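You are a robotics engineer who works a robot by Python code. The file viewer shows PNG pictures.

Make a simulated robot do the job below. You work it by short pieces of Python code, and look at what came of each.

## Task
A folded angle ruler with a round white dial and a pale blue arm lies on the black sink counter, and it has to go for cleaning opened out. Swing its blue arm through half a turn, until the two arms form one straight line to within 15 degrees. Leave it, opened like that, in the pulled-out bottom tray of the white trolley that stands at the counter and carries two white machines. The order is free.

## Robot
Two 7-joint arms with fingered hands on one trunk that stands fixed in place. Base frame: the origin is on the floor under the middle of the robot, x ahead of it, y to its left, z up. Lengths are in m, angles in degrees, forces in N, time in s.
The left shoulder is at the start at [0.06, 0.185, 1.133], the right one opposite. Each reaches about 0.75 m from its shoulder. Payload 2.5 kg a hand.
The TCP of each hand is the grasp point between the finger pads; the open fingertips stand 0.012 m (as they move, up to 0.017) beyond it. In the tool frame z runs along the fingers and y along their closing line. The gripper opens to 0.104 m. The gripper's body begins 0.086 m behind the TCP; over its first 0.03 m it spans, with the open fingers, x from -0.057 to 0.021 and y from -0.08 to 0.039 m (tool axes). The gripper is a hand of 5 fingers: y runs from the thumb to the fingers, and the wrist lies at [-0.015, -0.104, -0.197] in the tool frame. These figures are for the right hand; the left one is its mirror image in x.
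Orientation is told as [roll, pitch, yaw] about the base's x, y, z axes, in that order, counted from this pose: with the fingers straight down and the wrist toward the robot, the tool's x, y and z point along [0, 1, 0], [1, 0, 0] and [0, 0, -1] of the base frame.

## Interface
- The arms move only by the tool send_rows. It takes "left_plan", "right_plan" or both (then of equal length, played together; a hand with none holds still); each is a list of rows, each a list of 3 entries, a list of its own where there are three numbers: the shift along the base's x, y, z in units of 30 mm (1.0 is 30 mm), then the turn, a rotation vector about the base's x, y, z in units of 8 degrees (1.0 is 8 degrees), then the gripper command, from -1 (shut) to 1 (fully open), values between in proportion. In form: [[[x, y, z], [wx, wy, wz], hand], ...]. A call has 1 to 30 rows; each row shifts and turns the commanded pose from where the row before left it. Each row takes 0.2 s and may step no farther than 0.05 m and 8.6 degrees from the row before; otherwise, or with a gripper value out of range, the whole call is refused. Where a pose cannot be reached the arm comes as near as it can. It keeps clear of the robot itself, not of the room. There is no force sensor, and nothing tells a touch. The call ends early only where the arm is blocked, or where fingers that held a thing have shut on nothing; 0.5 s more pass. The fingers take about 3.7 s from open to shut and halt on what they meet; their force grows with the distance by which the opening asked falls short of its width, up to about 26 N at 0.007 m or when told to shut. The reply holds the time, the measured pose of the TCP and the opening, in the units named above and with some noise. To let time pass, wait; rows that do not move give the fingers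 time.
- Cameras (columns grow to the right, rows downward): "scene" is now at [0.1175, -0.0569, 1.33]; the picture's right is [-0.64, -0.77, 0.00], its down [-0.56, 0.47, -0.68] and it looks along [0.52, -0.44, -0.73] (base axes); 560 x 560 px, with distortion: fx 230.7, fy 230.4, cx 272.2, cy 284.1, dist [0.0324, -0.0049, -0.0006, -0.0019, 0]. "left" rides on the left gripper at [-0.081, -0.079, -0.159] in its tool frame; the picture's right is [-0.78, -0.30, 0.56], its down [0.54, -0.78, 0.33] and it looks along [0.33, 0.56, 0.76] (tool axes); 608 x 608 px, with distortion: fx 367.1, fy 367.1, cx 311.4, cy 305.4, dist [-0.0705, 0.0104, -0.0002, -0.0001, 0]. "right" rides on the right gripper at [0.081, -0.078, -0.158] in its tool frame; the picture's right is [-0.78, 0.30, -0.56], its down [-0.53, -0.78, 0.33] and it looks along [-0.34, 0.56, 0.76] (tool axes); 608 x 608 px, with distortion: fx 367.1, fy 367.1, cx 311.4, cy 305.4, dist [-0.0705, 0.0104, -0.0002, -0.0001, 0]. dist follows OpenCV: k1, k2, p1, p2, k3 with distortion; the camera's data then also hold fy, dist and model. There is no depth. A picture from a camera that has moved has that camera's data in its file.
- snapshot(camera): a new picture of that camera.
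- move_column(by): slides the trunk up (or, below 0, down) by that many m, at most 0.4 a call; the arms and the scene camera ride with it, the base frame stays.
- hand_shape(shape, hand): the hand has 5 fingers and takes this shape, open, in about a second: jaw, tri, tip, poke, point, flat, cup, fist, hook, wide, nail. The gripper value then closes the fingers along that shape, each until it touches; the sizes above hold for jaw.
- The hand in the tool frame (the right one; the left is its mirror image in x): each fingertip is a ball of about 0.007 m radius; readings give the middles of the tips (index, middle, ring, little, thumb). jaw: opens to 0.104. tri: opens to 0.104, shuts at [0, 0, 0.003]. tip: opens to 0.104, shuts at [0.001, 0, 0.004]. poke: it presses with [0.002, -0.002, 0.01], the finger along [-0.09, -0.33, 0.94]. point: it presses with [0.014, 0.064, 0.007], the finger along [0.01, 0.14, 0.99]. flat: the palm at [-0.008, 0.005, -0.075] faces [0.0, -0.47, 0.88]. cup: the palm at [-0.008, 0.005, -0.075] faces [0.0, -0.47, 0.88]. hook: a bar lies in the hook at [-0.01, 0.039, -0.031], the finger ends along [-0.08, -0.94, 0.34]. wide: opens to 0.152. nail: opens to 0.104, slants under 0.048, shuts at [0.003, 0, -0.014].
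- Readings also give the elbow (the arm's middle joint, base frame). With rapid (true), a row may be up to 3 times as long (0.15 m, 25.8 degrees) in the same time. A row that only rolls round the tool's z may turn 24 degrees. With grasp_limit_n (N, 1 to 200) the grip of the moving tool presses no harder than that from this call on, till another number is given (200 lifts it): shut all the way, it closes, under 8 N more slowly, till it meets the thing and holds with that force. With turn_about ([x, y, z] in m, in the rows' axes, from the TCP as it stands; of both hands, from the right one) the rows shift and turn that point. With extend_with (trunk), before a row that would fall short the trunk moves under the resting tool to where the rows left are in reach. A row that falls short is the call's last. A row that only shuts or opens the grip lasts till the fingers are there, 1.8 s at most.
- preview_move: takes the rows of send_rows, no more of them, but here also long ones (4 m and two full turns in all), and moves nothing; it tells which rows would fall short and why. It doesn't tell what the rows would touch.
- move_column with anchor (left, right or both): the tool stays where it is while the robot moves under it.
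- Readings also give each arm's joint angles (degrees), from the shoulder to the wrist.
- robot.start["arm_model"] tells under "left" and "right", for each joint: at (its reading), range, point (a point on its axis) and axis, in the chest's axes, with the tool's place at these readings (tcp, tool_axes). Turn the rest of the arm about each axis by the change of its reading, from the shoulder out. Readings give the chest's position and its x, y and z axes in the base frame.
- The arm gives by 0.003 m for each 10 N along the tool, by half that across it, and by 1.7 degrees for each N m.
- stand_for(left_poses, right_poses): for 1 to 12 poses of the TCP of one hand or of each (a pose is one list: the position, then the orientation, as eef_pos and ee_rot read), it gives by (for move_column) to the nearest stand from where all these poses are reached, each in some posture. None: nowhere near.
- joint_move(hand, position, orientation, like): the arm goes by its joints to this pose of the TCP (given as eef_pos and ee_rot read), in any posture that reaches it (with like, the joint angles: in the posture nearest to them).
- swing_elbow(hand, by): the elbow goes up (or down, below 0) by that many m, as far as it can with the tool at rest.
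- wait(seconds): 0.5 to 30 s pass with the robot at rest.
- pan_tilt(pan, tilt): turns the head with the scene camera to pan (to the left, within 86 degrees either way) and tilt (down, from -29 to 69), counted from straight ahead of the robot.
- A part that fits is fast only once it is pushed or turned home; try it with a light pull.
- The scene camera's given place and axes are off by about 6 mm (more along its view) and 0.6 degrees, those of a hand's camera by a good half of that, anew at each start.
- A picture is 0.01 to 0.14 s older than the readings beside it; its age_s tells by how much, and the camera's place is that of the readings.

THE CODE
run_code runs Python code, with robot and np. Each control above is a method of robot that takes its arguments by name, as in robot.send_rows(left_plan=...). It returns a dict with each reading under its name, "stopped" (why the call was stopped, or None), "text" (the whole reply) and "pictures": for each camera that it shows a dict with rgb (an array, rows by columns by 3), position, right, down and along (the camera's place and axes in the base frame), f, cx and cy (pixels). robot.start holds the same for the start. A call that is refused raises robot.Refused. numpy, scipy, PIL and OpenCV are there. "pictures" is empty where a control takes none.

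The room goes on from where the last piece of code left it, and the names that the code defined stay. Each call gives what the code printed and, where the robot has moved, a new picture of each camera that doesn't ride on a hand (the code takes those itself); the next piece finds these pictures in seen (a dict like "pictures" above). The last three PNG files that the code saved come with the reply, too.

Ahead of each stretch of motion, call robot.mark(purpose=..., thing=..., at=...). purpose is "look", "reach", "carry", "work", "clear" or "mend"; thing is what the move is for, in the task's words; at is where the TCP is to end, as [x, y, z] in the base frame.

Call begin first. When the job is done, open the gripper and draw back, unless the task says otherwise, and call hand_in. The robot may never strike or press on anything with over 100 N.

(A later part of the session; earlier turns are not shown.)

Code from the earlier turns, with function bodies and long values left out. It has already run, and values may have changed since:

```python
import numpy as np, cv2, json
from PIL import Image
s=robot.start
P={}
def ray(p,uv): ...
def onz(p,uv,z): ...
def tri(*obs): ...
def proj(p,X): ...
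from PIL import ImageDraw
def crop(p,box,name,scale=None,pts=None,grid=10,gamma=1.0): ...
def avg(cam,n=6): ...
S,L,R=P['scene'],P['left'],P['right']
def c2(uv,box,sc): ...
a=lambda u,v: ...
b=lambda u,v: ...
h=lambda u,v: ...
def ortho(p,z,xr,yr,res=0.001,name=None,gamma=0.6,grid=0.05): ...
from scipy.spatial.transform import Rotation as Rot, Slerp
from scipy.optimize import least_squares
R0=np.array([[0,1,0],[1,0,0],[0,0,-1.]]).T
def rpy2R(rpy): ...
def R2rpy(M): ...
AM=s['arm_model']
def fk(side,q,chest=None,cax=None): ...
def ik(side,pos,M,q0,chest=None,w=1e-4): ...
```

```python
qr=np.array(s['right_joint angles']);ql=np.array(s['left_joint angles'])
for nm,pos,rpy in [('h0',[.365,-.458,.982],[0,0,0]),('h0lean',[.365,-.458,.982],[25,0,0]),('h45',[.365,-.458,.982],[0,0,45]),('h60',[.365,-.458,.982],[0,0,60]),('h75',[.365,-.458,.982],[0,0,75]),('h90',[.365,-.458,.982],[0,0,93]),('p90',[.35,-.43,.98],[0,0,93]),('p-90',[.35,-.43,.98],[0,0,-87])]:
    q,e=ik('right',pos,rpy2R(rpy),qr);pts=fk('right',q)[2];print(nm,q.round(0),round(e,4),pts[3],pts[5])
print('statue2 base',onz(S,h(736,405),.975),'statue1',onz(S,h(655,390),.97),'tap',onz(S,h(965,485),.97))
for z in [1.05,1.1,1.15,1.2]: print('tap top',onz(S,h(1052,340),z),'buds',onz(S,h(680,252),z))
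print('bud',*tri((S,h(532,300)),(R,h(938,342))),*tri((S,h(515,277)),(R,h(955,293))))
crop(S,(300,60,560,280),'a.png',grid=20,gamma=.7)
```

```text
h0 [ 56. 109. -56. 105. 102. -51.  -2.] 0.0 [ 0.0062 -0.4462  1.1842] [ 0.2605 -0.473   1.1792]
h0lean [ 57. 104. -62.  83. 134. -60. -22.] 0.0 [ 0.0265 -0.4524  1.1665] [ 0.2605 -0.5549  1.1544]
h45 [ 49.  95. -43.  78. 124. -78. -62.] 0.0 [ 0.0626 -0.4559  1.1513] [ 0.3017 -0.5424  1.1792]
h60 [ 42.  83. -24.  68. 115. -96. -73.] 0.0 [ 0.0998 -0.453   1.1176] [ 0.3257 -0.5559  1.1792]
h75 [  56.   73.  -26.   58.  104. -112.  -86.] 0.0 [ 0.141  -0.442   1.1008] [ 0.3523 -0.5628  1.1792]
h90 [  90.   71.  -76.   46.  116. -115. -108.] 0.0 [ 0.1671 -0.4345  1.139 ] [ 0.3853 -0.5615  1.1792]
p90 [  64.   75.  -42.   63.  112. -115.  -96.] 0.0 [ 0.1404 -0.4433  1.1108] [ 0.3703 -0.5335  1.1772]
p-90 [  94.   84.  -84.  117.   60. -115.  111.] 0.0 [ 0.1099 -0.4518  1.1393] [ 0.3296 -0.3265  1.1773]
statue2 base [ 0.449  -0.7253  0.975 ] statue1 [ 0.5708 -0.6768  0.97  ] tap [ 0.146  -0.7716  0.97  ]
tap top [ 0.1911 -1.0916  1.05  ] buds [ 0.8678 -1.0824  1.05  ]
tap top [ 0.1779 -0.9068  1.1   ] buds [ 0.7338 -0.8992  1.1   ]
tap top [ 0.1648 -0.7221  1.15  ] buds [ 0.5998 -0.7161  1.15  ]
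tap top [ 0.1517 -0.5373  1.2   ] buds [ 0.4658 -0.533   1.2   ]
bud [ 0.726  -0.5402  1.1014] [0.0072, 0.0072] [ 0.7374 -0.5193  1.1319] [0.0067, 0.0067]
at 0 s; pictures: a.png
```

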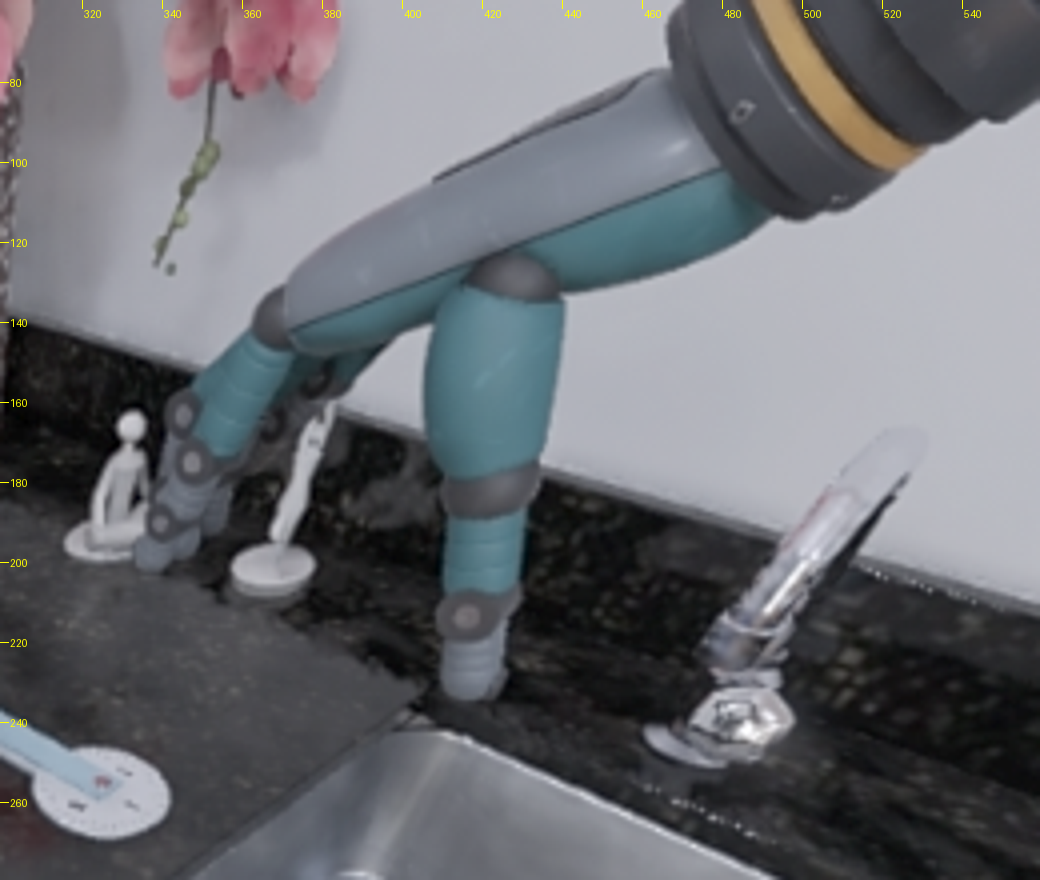

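```python
def mkrows(poses,p0,M0):
    rows=[];p=np.array(p0,float);M=M0
    for (pn,Mn,g) in poses:
        rows.append([((np.array(pn)-p)/0.03).tolist(),(np.degrees(Rot.from_matrix(Mn@M.T).as_rotvec())/8).tolist(),float(g)]);p=np.array(pn);M=Mn
    return rows
def ease(n,k=0.3):
    t=(np.arange(n)+.5)/n; v=np.minimum(1,np.minimum(t,1-t)/k); v=np.sin(v*np.pi/2); return np.cumsum(v)/v.sum()
def bez(pts,u):
    pts=[np.array(p,float) for p in pts]
    while len(pts)>1: pts=[a*(1-u)+b*u for a,b in zip(pts[:-1],pts[1:])]
    return pts[0]
def seg(ps,M0,M1,g0,g1,n,us=None):
    rv=Rot.from_matrix(M1@M0.T).as_rotvec()
    return [(bez(ps,u),Rot.from_rotvec(rv*u).as_matrix()@M0,g0+(g1-g0)*(i+1)/n) for i,u in enumerate(ease(n) if us is None else us)]
G=lambda gap:gap/0.104*2-1
p0=np.array(s['right_eef_pos']);M0=rpy2R(s['right_ee_rot'])
piv=np.array([0.367,-0.429,0.975])
def arc(yaw,r=0.018): return piv+r*np.array([np.cos(np.radians(yaw+90)),np.sin(np.radians(yaw+90)),0])
poses=[(arc(-87)+[0,0,.05],rpy2R([0,0,-87]),0),(arc(-87),rpy2R([0,0,-87]),0)]+[(arc(y),rpy2R([0,0,y]),0) for y in np.arange(-72,109,15)]
r=robot.preview_move(right_plan=mkrows(poses,p0,M0));print(r)
```

```text
{'stopped': None, 'text': 'every row is in reach\nright fingertips at the last pose, as now bent (base frame): [[0.324, -0.38, 0.972], [0.34, -0.374, 0.971], [0.356, -0.369, 0.975], [0.371, -0.366, 0.994], [0.366, -0.489, 0.973]]', 'every row is in reach': '', 'right fingertips at the last pose, as now bent (base frame)': [[0.324, -0.38, 0.972], [0.34, -0.374, 0.971], [0.356, -0.369, 0.975], [0.371, -0.366, 0.994], [0.366, -0.489, 0.973]], 'pictures': {}}
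at 0 s; pictures: scene
```

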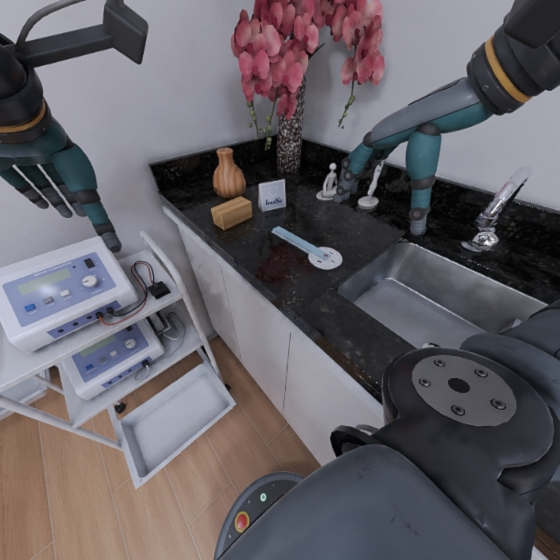

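```python
LOG=[]
cmd={'right':[np.array(s['right_eef_pos']),rpy2R(s['right_ee_rot']),1.0],'left':[np.array(s['left_eef_pos']),rpy2R(s['left_ee_rot']),1.0]}
def show(r,sides=('right',)):
    global last
    last=r;LOG.append(r)
    print('t',r.get('t'),'stopped',r['stopped'],'chest',r.get('chest position'))
    extra=[l for l in r['text'].split('\n') if not l.startswith(('t:','left_','right_','trunk travel','chest','head'))]
    if extra: print(extra)
    for sd in sides:
        print(sd,r[sd+'_eef_pos'],r[sd+'_ee_rot'],'gap',r[sd+'_finger_gap'],'| cmd',cmd[sd][0],R2rpy(cmd[sd][1]).round(1))
        print('  q',r[sd+'_joint angles'],'elbow',r[sd+'_elbow'],'tips',r[sd+'_fingertips'])
def go(right=None,left=None,**kw):
    a={}
    for sd,ps in (('right',right),('left',left)):
        if ps: a[sd+'_plan']=mkrows(ps,cmd[sd][0],cmd[sd][1])
    r=robot.send_rows(**a,**kw)
    for sd,ps in (('right',right),('left',left)):
        if ps: cmd[sd]=[np.array(ps[-1][0]),ps[-1][1],ps[-1][2]]
    show(r,[sd for sd,ps in (('right',right),('left',left)) if ps]);return r
robot.mark(purpose='reach',thing='blue arm of the angle ruler',at=[0.385,-0.428,0.975])
r=robot.hand_shape(shape='nail',hand='right');show(r)
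cmd['right'][0]=np.array(r['right_eef_pos'])
r=go(right=seg([cmd['right'][0],[0.355,-0.412,1.07]],cmd['right'][1],rpy2R([0,0,-50]),1,G(0.06),10))
R1=avg('right');S1=avg('scene');st1=r
Image.fromarray(R1['rgb']).resize((1216,1216),Image.LANCZOS).save('a.png')
```

```text
t 0.9 stopped None chest [0.0031, -0.0031, 1.1341]
right [0.2488, -0.3518, 1.1757] [0.1, 0.1, -0.1] gap 0.1034 | cmd [ 0.2491 -0.3519  1.1753] [ 0.1  0.1 -0.1]
  q [67.2, 110.7, -10.2, 116.4, 115.9, -100.3, 21.5] elbow [-0.0139, -0.4397, 1.1877] tips [[0.0006, 0.0575, 0.0029], [-0.0091, -0.0042, -0.0418], [-0.0253, -0.0082, -0.0512], [-0.0368, -0.0084, -0.0548], [-0.0002, -0.0593, 0.0024]]
t 4.3 stopped None chest [0.0032, -0.0023, 1.1338]
["right joints allow a turn about the tool's z of: [130.0, -120.0]"]
right [0.3546, -0.4138, 1.0697] [0.0, -0.1, -49.8] gap 0.0597 | cmd [ 0.355 -0.412  1.07 ] [  0.   0. -50.]
  q [26.4, 101.8, -0.9, 120.6, 76.1, -97.4, 73.1] elbow [0.0541, -0.447, 1.1896] tips [[-0.0003, 0.0364, -0.0049], [-0.0088, -0.0042, -0.0471], [-0.0252, -0.0064, -0.0548], [-0.0366, -0.0087, -0.062], [0.0008, -0.0377, -0.0058]]
at 4 s; pictures: scene, a.png
```

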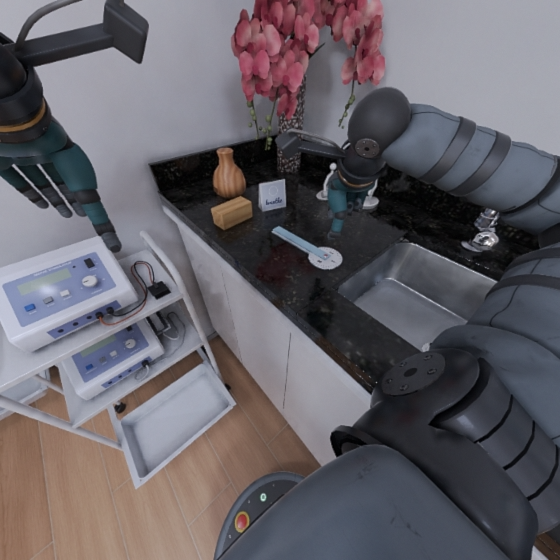

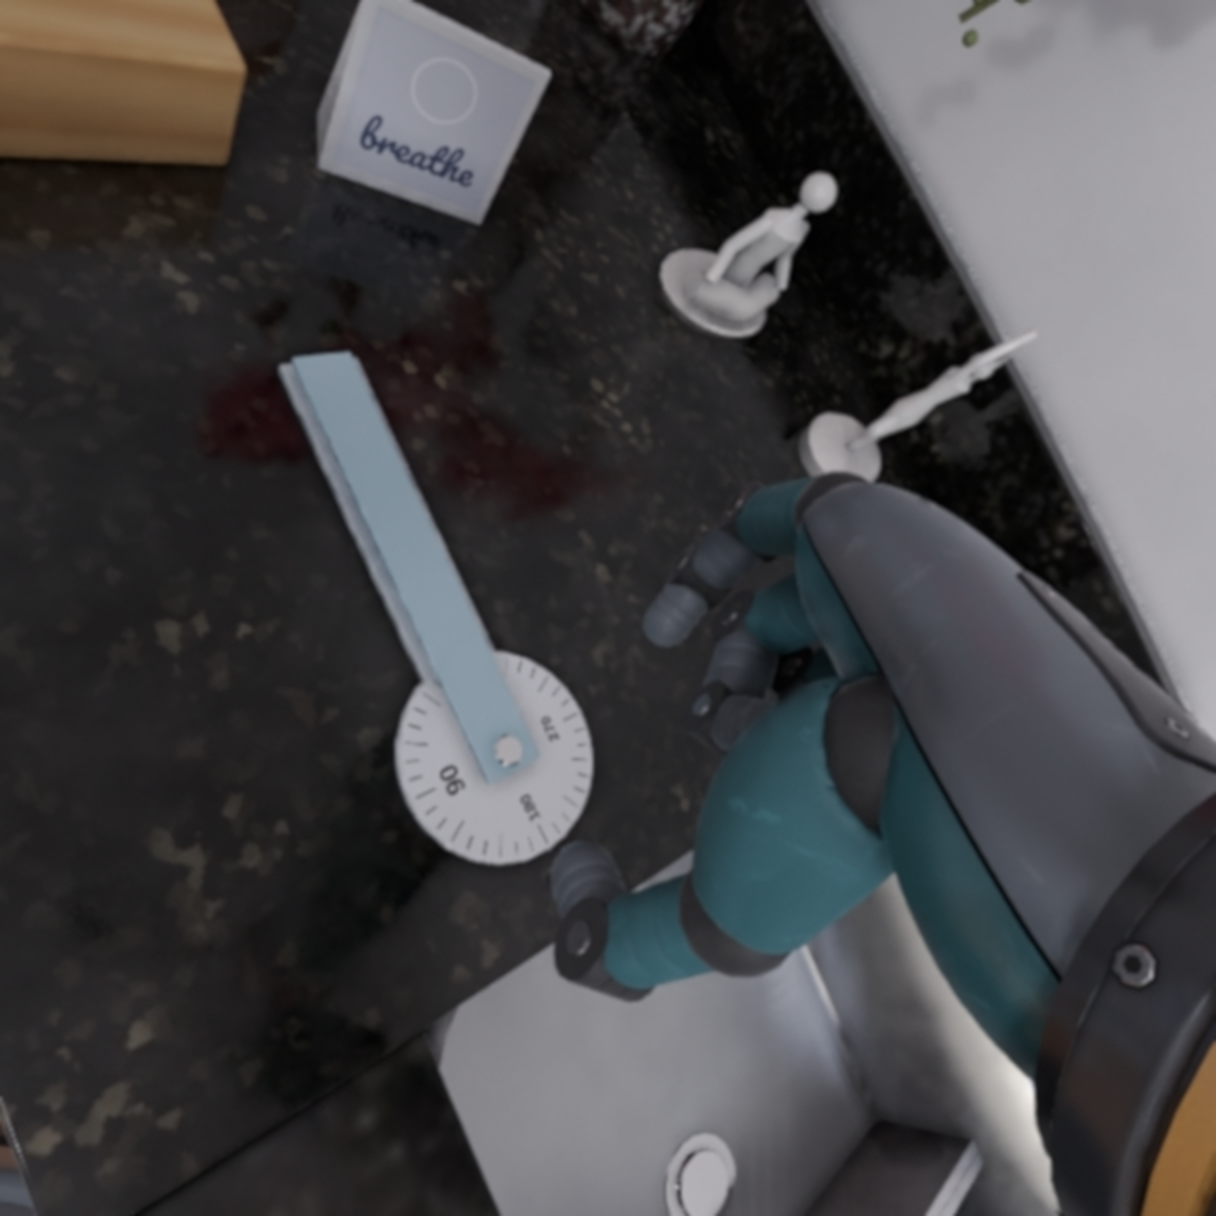

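```python
print(crop(R1,(185,290,365,510),'a.png',scale=6));print(crop(R1,(125,160,205,240),'b.png',scale=12));print(crop(S1,(300,190,380,275),'c.png',scale=12,gamma=.7))
print({k:v for k,v in R1.items() if k!='rgb'})
```

```text
6
12
12
{'position': array([ 0.3654, -0.3016,  1.2299]), 'right': array([-0.4024, -0.7271,  0.5562]), 'down': array([-0.9095,  0.2484, -0.3332]), 'along': array([ 0.1041, -0.6399, -0.7613]), 'f': 367.1, 'cx': 311.4, 'cy': 305.4, 'fy': 367.1, 'dist': array([-0.0705,  0.0104, -0.0002, -0.0001,  0.    ]), 'model': 'radial', 'age_s': 0.029}
at 4 s; pictures: a.png, b.png, c.png
```

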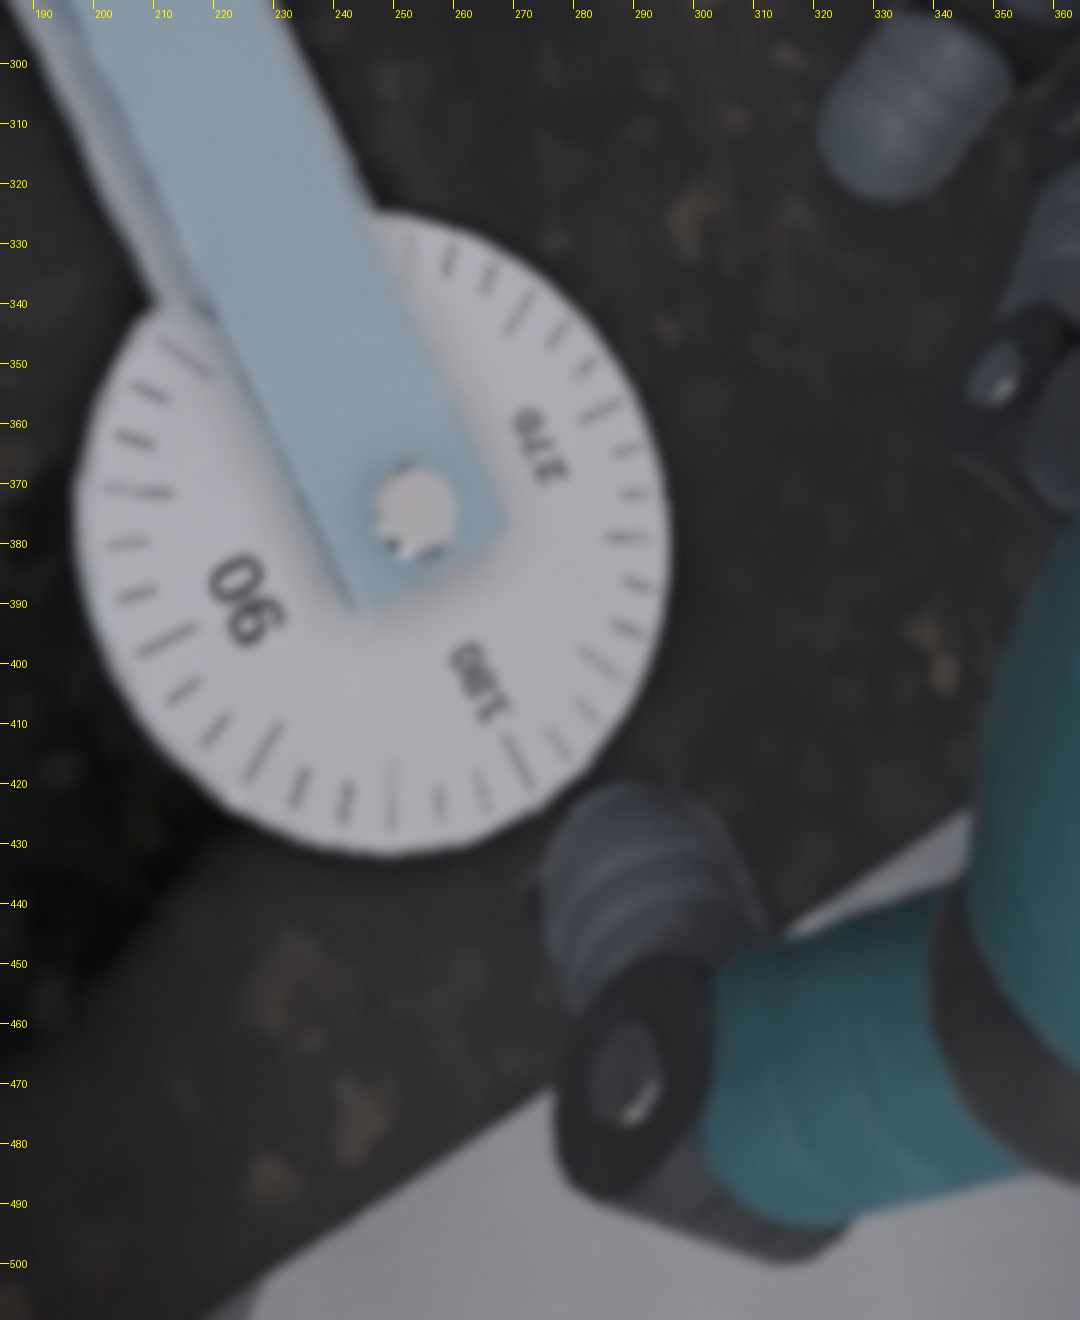

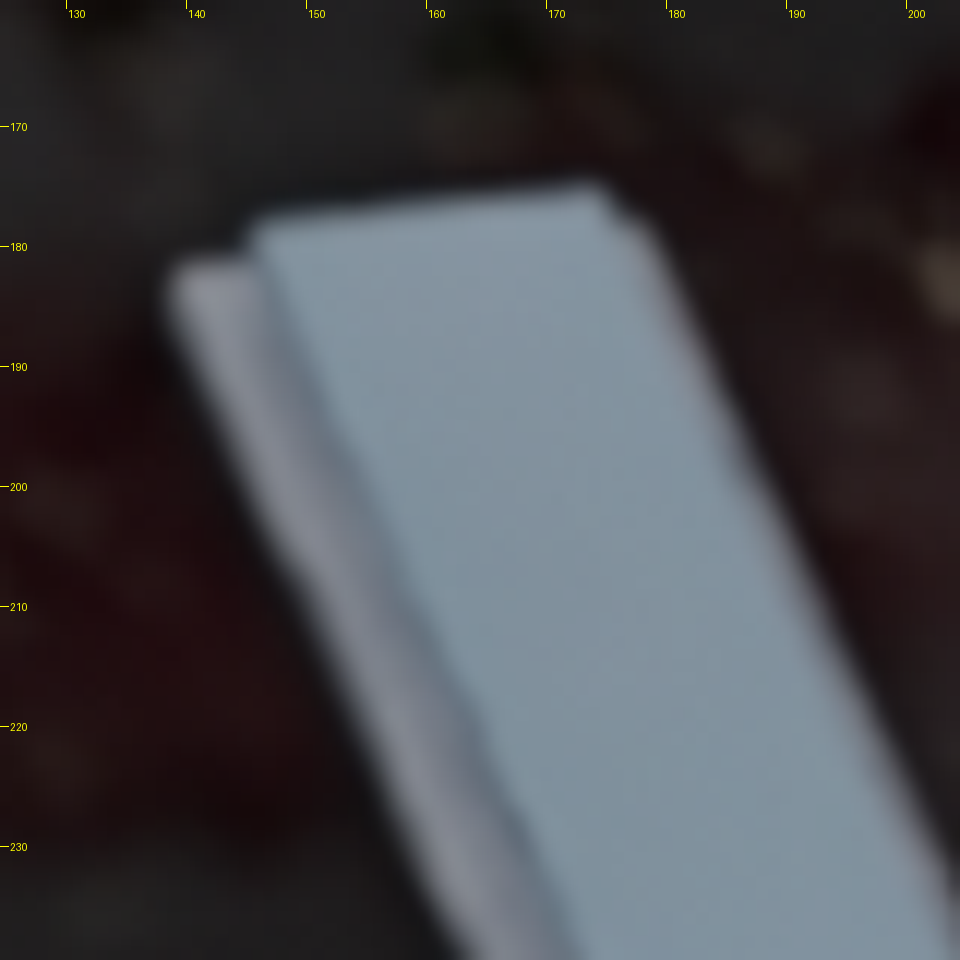

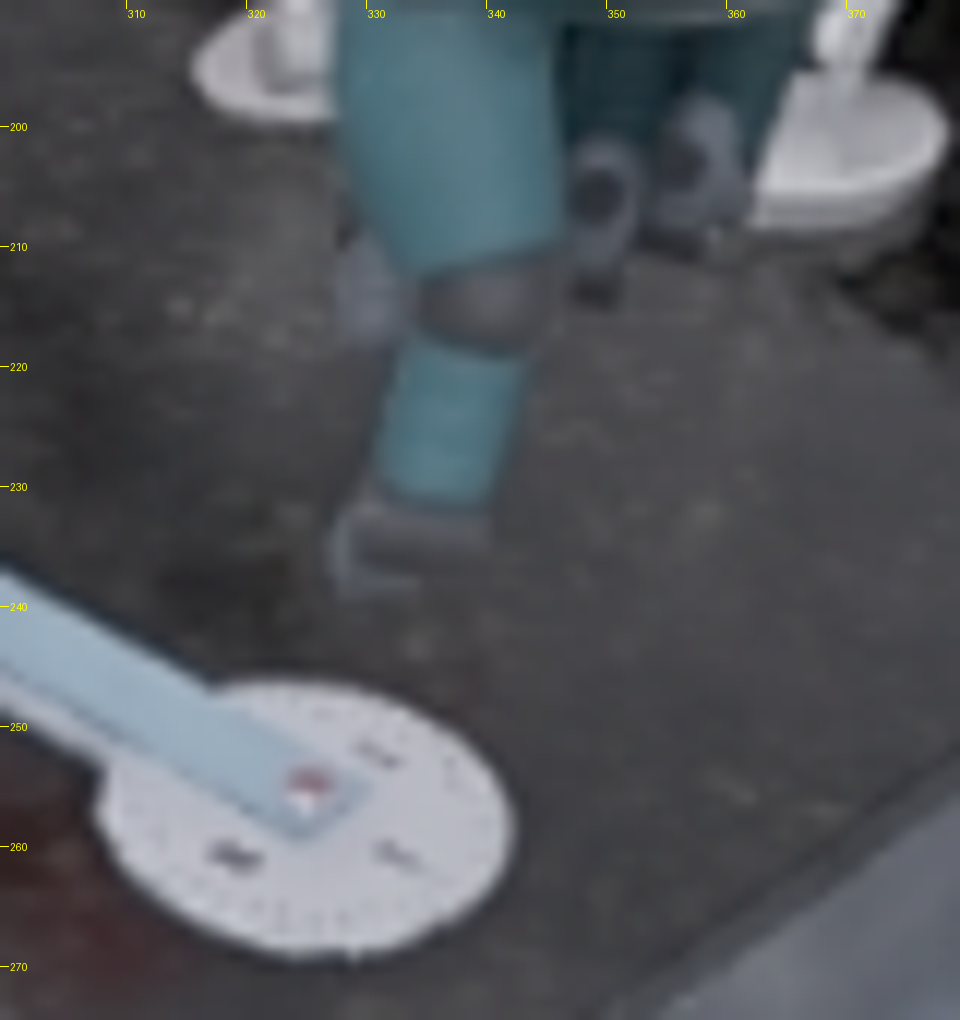

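```python
a1=lambda u,v:c2((u,v),(185,290),6); b1=lambda u,v:c2((u,v),(125,160),12)
sa=lambda u,v:c2((u,v),(90,330),6); lb=lambda u,v:c2((u,v),(350,320),5); rc=lambda u,v:c2((u,v),(0,140),5)
V={'S':(S,'scene'),'R':(R,'right'),'L':(L,'left'),'R1':(R1,'right'),'S1':(S1,'scene')}
OBS={
'rivet':{'S':a(722,498),'R':b(409,758),'R1':a1(415,510)},
'90':{'S':a(652,566),'R':b(302,712),'R1':a1(246,601)},
'180':{'S':a(802,564),'R':b(366,868),'R1':a1(480,684)},
'270':{'S':a(783,471),'R':b(488,816),'R1':a1(540,447)},
'bc1':{'S':a(712,547),'R':b(343,770),'R1':a1(364,612)},
'bc2':{'S':a(782,502),'R':b(443,824),'R1':a1(514,526)},
'wt':{'S':a(122,236),'R':b(537,104),'R1':b1(166,264)},
'bt1':{'S':a(137,212),'R':b(566,102),'R1':b1(252,217)},
'bt2':{'S':a(205,174),'R':b(642,158),'R1':b1(604,181)},
'cardTR':{'S':h(570,359),'R':h(862,449),'R1':h(552,72)},
'cardBL':{'S':h(524,422),'R':h(724,428),'R1':h(318,167)},
'cardBR':{'S':h(572,413),'R1':h(480,223)},
'blockBR':{'S':h(505,434),'R':h(685,399),'R1':h(227,165)},
'blockBL':{'S':h(447,461),'R':h(578,318),'L':h(1165,284)},
'trayFR':{'S':sa(879,444),'L':lb(995,526),'R':rc(408,930)},
'trayhole':{'S':sa(839,450),'L':lb(934,523),'R':rc(380,883)},
'trayFL':{'S':sa(275,956),'L':lb(264,850)},
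'trayhole2':{'S':sa(304,902),'L':lb(288,810)},
'plug':{'S':sa(333,202),'L':lb(247,217),'R':rc(347,97)},
'corner':{'S':h(297,328),'R':h(717,31)},
'head':{'S':h(666,333),'R1':h(819,192)},
'knob':{'S':h(179,560),'L':h(622,555),'R':h(241,12)},
}
def corr(p,d):
    q=dict(p);A=np.stack([p['right'],p['down'],p['along']],1)
    B=A@Rot.from_rotvec(d[3:]).as_matrix();q['position']=p['position']+A@d[:3];q['right'],q['down'],q['along']=B.T;return q
def fproj(p,X):
    W=np.atleast_2d(X)-p['position'];zc=W@p['along']; x=(W@p['right'])/zc; y=(W@p['down'])/zc
    k1,k2,p1,p2,k3=p['dist']; r2=x*x+y*y; f=1+k1*r2+k2*r2*r2
    return np.stack([p['f']*(x*f+2*p1*x*y+p2*(r2+2*x*x))+p['cx'],p['fy']*(y*f+p1*(r2+2*y*y)+2*p2*x*y)+p['cy']],1)
def BA(verbose=True):
    global CAL,XP,VC
    names=list(OBS);vs=list(V);cams=['scene','right','left']
    X0=np.array([tri(*[(V[v][0],uv) for v,uv in OBS[n].items()])[0] for n in names])
    nv=len(vs)
    def unpack(x):
        cal={c:x[6*i:6*i+6] for i,c in enumerate(cams)}
        vc={v:corr(V[v][0],cal[V[v][1]]+x[18+6*i:24+6*i]) for i,v in enumerate(vs)}
        return cal,vc,x[18+6*nv:].reshape(-1,3)
    sig=np.r_[[.004,.004,.006],[.007]*3,[.0025]*3,[.004]*3,[.0025]*3,[.004]*3,np.tile([.0004]*3+[.0012]*3,nv)]
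    def f(x):
        cal,vc,X=unpack(x);res=[x[:18+6*nv]/sig]
        for v in vs:
            idx=[i for i,n in enumerate(names) if v in OBS[n]]
            if idx: res.append(((fproj(vc[v],X[idx])-np.array([OBS[names[i]][v] for i in idx]))/0.4).ravel())
        return np.concatenate(res)
    r=least_squares(f,np.r_[np.zeros(18+6*nv),X0.ravel()],loss='soft_l1',f_scale=2,x_scale=0.003)
    CAL,VC,X=unpack(r.x);XP=dict(zip(names,X))
    sd=np.sqrt(np.diag(np.linalg.inv(r.jac.T@r.jac)))[18+6*nv:].reshape(-1,3)
    print('cost',r.cost,CAL)
    if verbose:
        for i,n in enumerate(names): print(n,X[i],sd[i],[round(float(np.linalg.norm(fproj(VC[v],X[i])[0]-uv)),1) for v,uv in OBS[n].items()])
BA()
```

```text
cost 17.74750272389615 {'scene': array([ 0.0029, -0.0013, -0.0049,  0.0099, -0.0008,  0.0115]), 'right': array([ 0.0005,  0.0035, -0.0025, -0.0058,  0.001 , -0.0003]), 'left': array([ 0.0008,  0.0012,  0.0016, -0.0042,  0.0008,  0.0011])}
rivet [ 0.3591 -0.4271  0.9863] [0.0012 0.0011 0.0026] [0.3, 0.1, 0.1]
90 [ 0.3574 -0.4045  0.9819] [0.0012 0.0011 0.0026] [0.0, 0.2, 0.1]
180 [ 0.3363 -0.4283  0.9821] [0.0011 0.0011 0.0025] [0.2, 0.3, 0.2]
270 [ 0.3599 -0.4496  0.9818] [0.0012 0.0011 0.0026] [0.2, 0.0, 0.1]
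bc1 [ 0.3505 -0.4163  0.9845] [0.0011 0.0011 0.0025] [0.4, 0.4, 0.2]
bc2 [ 0.3522 -0.4403  0.9835] [0.0012 0.0011 0.0026] [0.1, 0.2, 0.2]
wt [ 0.5278 -0.402   0.9798] [0.0024 0.0015 0.0034] [0.1, 0.2, 0.1]
bt1 [ 0.5262 -0.4054  0.987 ] [0.0025 0.0015 0.0034] [0.2, 0.2, 0.1]
bt2 [ 0.5278 -0.4292  0.9868] [0.0024 0.0017 0.0033] [0.2, 0.4, 0.2]
cardTR [ 0.6148 -0.5291  1.0584] [0.0036 0.0028 0.003 ] [0.5, 0.3, 0.3]
cardBL [ 0.6296 -0.4527  0.9787] [0.0043 0.0024 0.0043] [0.5, 0.6, 0.3]
cardBR [ 0.6062 -0.5287  0.9775] [0.0054 0.0049 0.0057] [0.2, 0.1]
blockBR [ 0.6257 -0.4125  0.9782] [0.0042 0.002  0.0043] [0.4, 0.7, 0.2]
blockBL [ 0.6231 -0.3105  0.9759] [0.0033 0.0017 0.0034] [0.2, 0.1, 0.1]
trayFR [ 0.4715 -0.1421  0.2331] [0.0041 0.0027 0.0157] [0.1, 0.0, 0.1]
trayhole [ 0.4834 -0.118   0.2438] [0.0042 0.0029 0.0155] [0.2, 0.2, 0.1]
trayFL [0.4701 0.2746 0.2489] [0.0047 0.0081 0.0184] [0.2, 0.2]
trayhole2 [0.4846 0.2552 0.243 ] [0.0049 0.0078 0.0185] [0.1, 0.1]
plug [0.6795 0.0485 0.5633] [0.0057 0.004  0.0098] [0.5, 0.2, 0.1]
corner [ 0.9733 -0.2713  1.0621] [0.0096 0.0024 0.0046] [0.3, 0.2]
head [ 0.5641 -0.6805  1.0696] [0.0055 0.0094 0.0045] [0.0, 0.0]
knob [0.7291 0.0235 0.9197] [0.0052 0.0033 0.005 ] [0.2, 0.1, 0.1]
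at 4 s; pictures: none, as the robot has not moved
```

```python
piv=np.array([0.359,-0.4275,0.0]);ang0=3.5
def gp(ang,z,r=0.015): return np.array([piv[0]+r*np.cos(np.radians(ang)),piv[1]+r*np.sin(np.radians(ang)),z])
robot.mark(purpose='reach',thing='blue arm of the angle ruler',at=gp(ang0,0.98).tolist())
r=go(right=seg([cmd['right'][0],gp(ang0,1.03),gp(ang0,1.0)],cmd['right'][1],rpy2R([0,0,ang0-90]),G(0.06),G(0.036),8))
R2=avg('right');S2=avg('scene');st2=r
Image.fromarray(R2['rgb']).resize((1216,1216),Image.LANCZOS).save('a.png')
crop(R2,(210,280,410,480),'b.png',scale=6,gamma=.8)
```

```text
t 6.3 stopped None chest [0.0036, -0.0021, 1.1338]
["right joints allow a turn about the tool's z of: [110.0, -170.0]"]
right [0.3717, -0.4265, 0.9997] [-0.3, 0.0, -86.4] gap 0.0357 | cmd [ 0.374  -0.4266  1.    ] [  0.    0.  -86.5]
  q [-18.1, 117.7, 15.8, 112.9, 79.6, -93.4, 117.8] elbow [0.1171, -0.4245, 1.2535] tips [[0.0022, 0.0234, -0.0149], [-0.0089, -0.0036, -0.0477], [-0.0247, -0.0069, -0.0561], [-0.0355, -0.0081, -0.0621], [0.0008, -0.0253, -0.0163]]
at 6 s; pictures: scene, a.png, b.png
```

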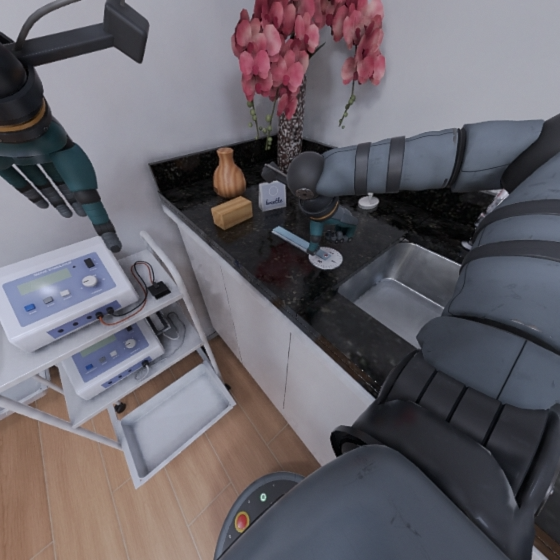

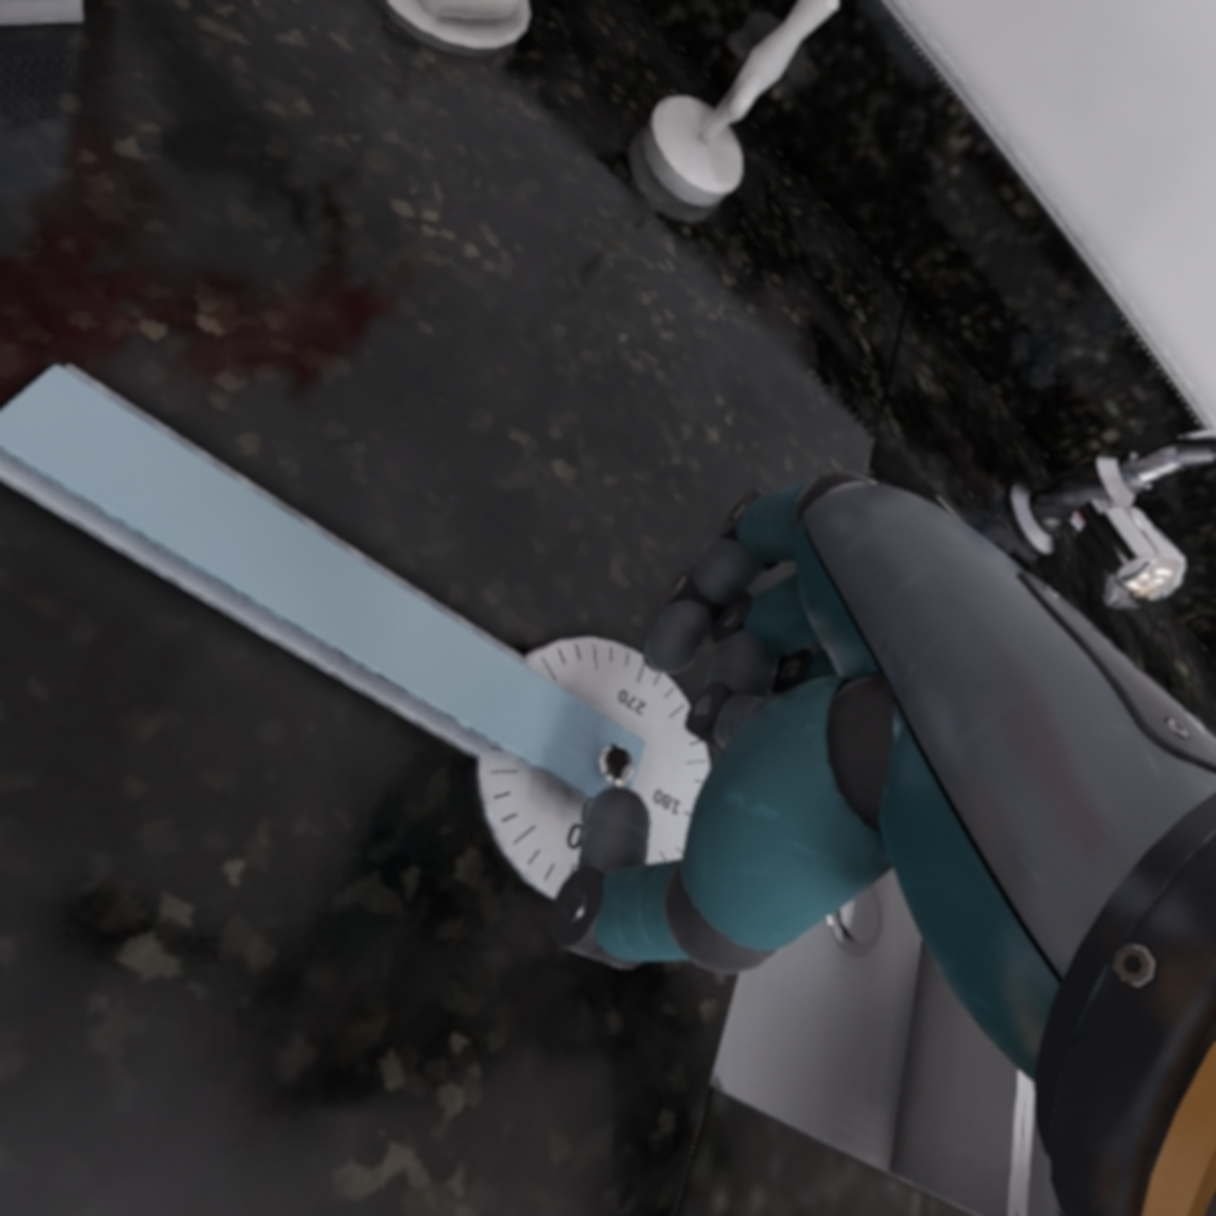

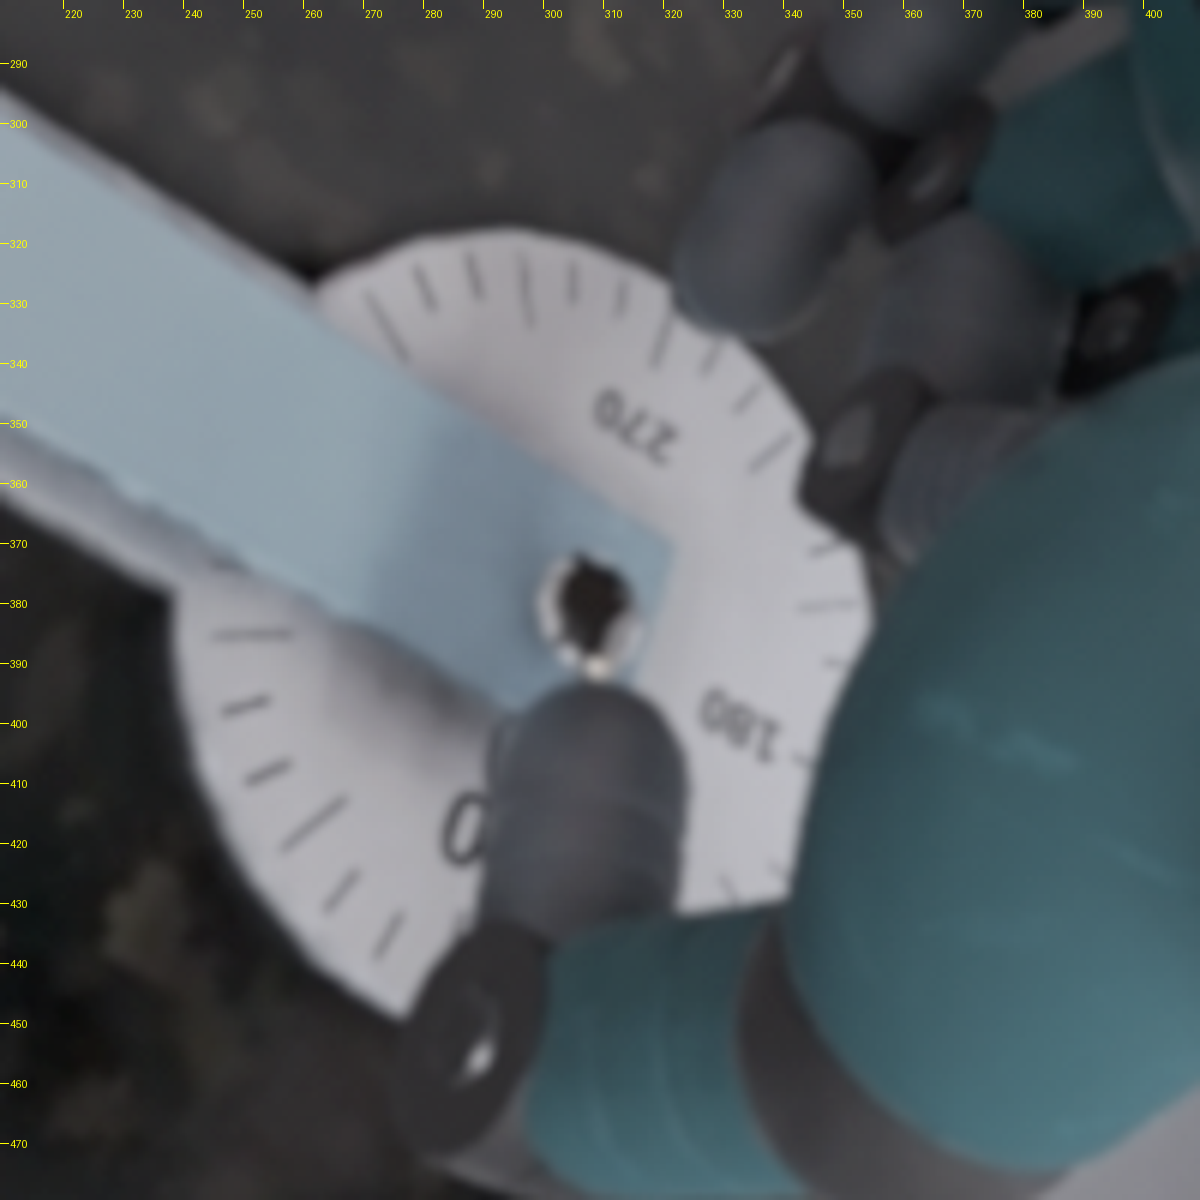

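```python
b2=lambda u,v:c2((u,v),(210,280),6)
V['R2']=(R2,'right')
OBS['rivet']['R2']=b2(592,608);OBS['180']['R2']=b2(741,726);OBS['270']['R2']=b2(636,426);OBS['bc2']['R2']=b2(677,541);OBS['bt2']['R2']=h(56,364)
OBS['t60']={'R1':a1(139,492),'R2':b2(315,825)};OBS['t30']={'R1':a1(186,359),'R2':b2(253,635)}
OBS['t330']={'R1':a1(408,258),'R2':b2(387,325)};OBS['t300']={'R1':a1(519,314),'R2':b2(527,290)};OBS['t240']={'R1':a1(629,538),'R2':b2(771,452)};OBS['t210']={'R1':a1(602,664),'R2':b2(827,606)}
OBS['st2']={'R1':h(843,447),'R2':h(697,146),'S1':c2((852,132),(300,190),12)}
BA()
def toolpose(p):
    # tool pose from the (uncorrected) right-camera data
    A=np.stack([p['right'],p['down'],p['along']],1)
    return A@HC_R.T, p['position']-A@HC_R.T@HC_t
Ms=[rpy2R(x['right_ee_rot']) for x in (s,st1,st2)];ts=[np.array(x['right_eef_pos']) for x in (s,st1,st2)]
for p,M,t in zip((R,R1,R2),Ms,ts): print(M.T@(p['position']-t),(M.T@np.stack([p['right'],p['down'],p['along']],1)).ravel())
for x in (s,st1,st2): print(fk('right',x['right_joint angles'],x['chest position'],x['chest axes'])[0],x['right_eef_pos'])
tips=ts[2]+np.array(st2['right_fingertips'])@Ms[2].T;print(tips)
crop(R2,(210,280,410,480),'b.png',scale=6,gamma=.8,pts=fproj(VC['R2'],tips))
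crop(S2,(285,205,365,280),'c.png',scale=12,gamma=.7,pts=fproj(corr(S2,CAL['scene']),tips))
ortho(VC['R2'],XP['270'][2],(0.30,0.54),(-0.49,-0.37),res=0.0002,name='a.png',gamma=1,grid=0.02);
```

```text
cost 38.37973403833418 {'scene': array([ 0.0015, -0.0012, -0.0048,  0.0062, -0.0062,  0.0084]), 'right': array([-0.001 , -0.0002, -0.0027, -0.0098, -0.0003, -0.0008]), 'left': array([-0.0012,  0.0008,  0.0047, -0.0041, -0.0008,  0.0014])}
rivet [ 0.3623 -0.4269  0.982 ] [0.0008 0.0008 0.0024] [0.3, 0.3, 0.3, 0.3]
90 [ 0.3606 -0.4037  0.9778] [0.0008 0.0009 0.0026] [0.1, 0.1, 0.1]
180 [ 0.3393 -0.4279  0.9776] [0.0008 0.0007 0.0024] [0.4, 0.3, 0.2, 0.2]
270 [ 0.3632 -0.4495  0.9772] [0.0008 0.0008 0.0025] [0.3, 0.0, 0.1, 0.1]
bc1 [ 0.3536 -0.4156  0.9804] [0.0008 0.0009 0.0026] [0.4, 0.4, 0.2]
bc2 [ 0.3552 -0.4398  0.9797] [0.0008 0.0008 0.0024] [0.2, 0.3, 0.2, 0.1]
wt [ 0.5341 -0.4018  0.9739] [0.0021 0.0014 0.0035] [0.1, 0.2, 0.1]
bt1 [ 0.5325 -0.4053  0.9812] [0.0021 0.0014 0.0035] [0.3, 0.2, 0.1]
bt2 [ 0.5339 -0.4289  0.981 ] [0.002  0.0015 0.0034] [0.1, 0.1, 0.9, 0.4]
cardTR [ 0.6215 -0.5304  1.054 ] [0.0034 0.0027 0.0032] [0.7, 0.3, 0.3]
cardBL [ 0.638  -0.4537  0.9719] [0.004  0.0024 0.0044] [0.4, 0.6, 0.3]
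cardBR [ 0.6143 -0.5312  0.9703] [0.0052 0.0049 0.0058] [0.0, 0.0]
blockBR [ 0.6344 -0.4128  0.9713] [0.004  0.002  0.0045] [0.5, 0.6, 0.2]
blockBL [ 0.6281 -0.3088  0.9717] [0.0034 0.0015 0.0039] [0.5, 0.1, 0.1]
trayFR [ 0.4767 -0.1379  0.21  ] [0.004  0.0024 0.0164] [0.1, 0.0, 0.1]
trayhole [ 0.4888 -0.1134  0.221 ] [0.0042 0.0026 0.0162] [0.2, 0.2, 0.1]
trayFL [0.4753 0.2882 0.2236] [0.0047 0.0082 0.0194] [0.2, 0.2]
trayhole2 [0.4902 0.2683 0.2177] [0.0048 0.0079 0.0195] [0.1, 0.1]
plug [0.6886 0.0559 0.5479] [0.0057 0.0038 0.0103] [0.4, 0.2, 0.1]
corner [ 0.9903 -0.2697  1.0544] [0.0097 0.0023 0.0048] [0.3, 0.2]
head [ 0.5651 -0.6745  1.0687] [0.0051 0.0089 0.0044] [0.3, 0.1]
knob [0.738  0.0295 0.9121] [0.0052 0.0032 0.0053] [0.2, 0.1, 0.1]
t60 [ 0.3774 -0.3964  0.9778] [0.0008 0.0008 0.0026] [0.1, 0.1]
t30 [ 0.3903 -0.4083  0.9772] [0.0008 0.0008 0.0026] [0.2, 0.1]
t330 [ 0.3926 -0.4418  0.9779] [0.0008 0.001  0.0027] [0.1, 0.1]
t300 [ 0.3805 -0.4551  0.9768] [0.0008 0.001  0.0027] [0.3, 0.2]
t240 [ 0.3472 -0.4566  0.9773] [0.0008 0.001  0.0026] [0.1, 0.1]
t210 [ 0.3341 -0.4452  0.9773] [0.0008 0.0009 0.0026] [0.0, 0.0]
st2 [ 0.4507 -0.7311  0.9818] [0.0014 0.0045 0.0033] [0.7, 0.3, 1.1]
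[ 0.0821 -0.0793 -0.1577] [-0.7759 -0.5357 -0.3329  0.2964 -0.7756  0.5574 -0.5568  0.3338  0.7606]
[ 0.0807 -0.0784 -0.1603] [-0.7767 -0.5343 -0.3335  0.2966 -0.7774  0.5546 -0.5557  0.3318  0.7623]
[ 0.0823 -0.0806 -0.1576] [-0.7763 -0.5361 -0.3316  0.2977 -0.7754  0.5568 -0.5556  0.3336  0.7615]
[ 0.2457 -0.3503  1.1772] [0.2491, -0.3519, 1.1753]
[ 0.3506 -0.4104  1.0731] [0.3546, -0.4138, 1.0697]
[ 0.3692 -0.4232  1.002 ] [0.3717, -0.4265, 0.9997]
[[ 0.3754 -0.4497  1.0146]
 [ 0.3628 -0.4235  1.0474]
 [ 0.3469 -0.4211  1.0559]
 [ 0.3361 -0.4206  1.062 ]
 [ 0.371  -0.4012  1.016 ]]
at 6 s; pictures: b.png, c.png, a.png
```

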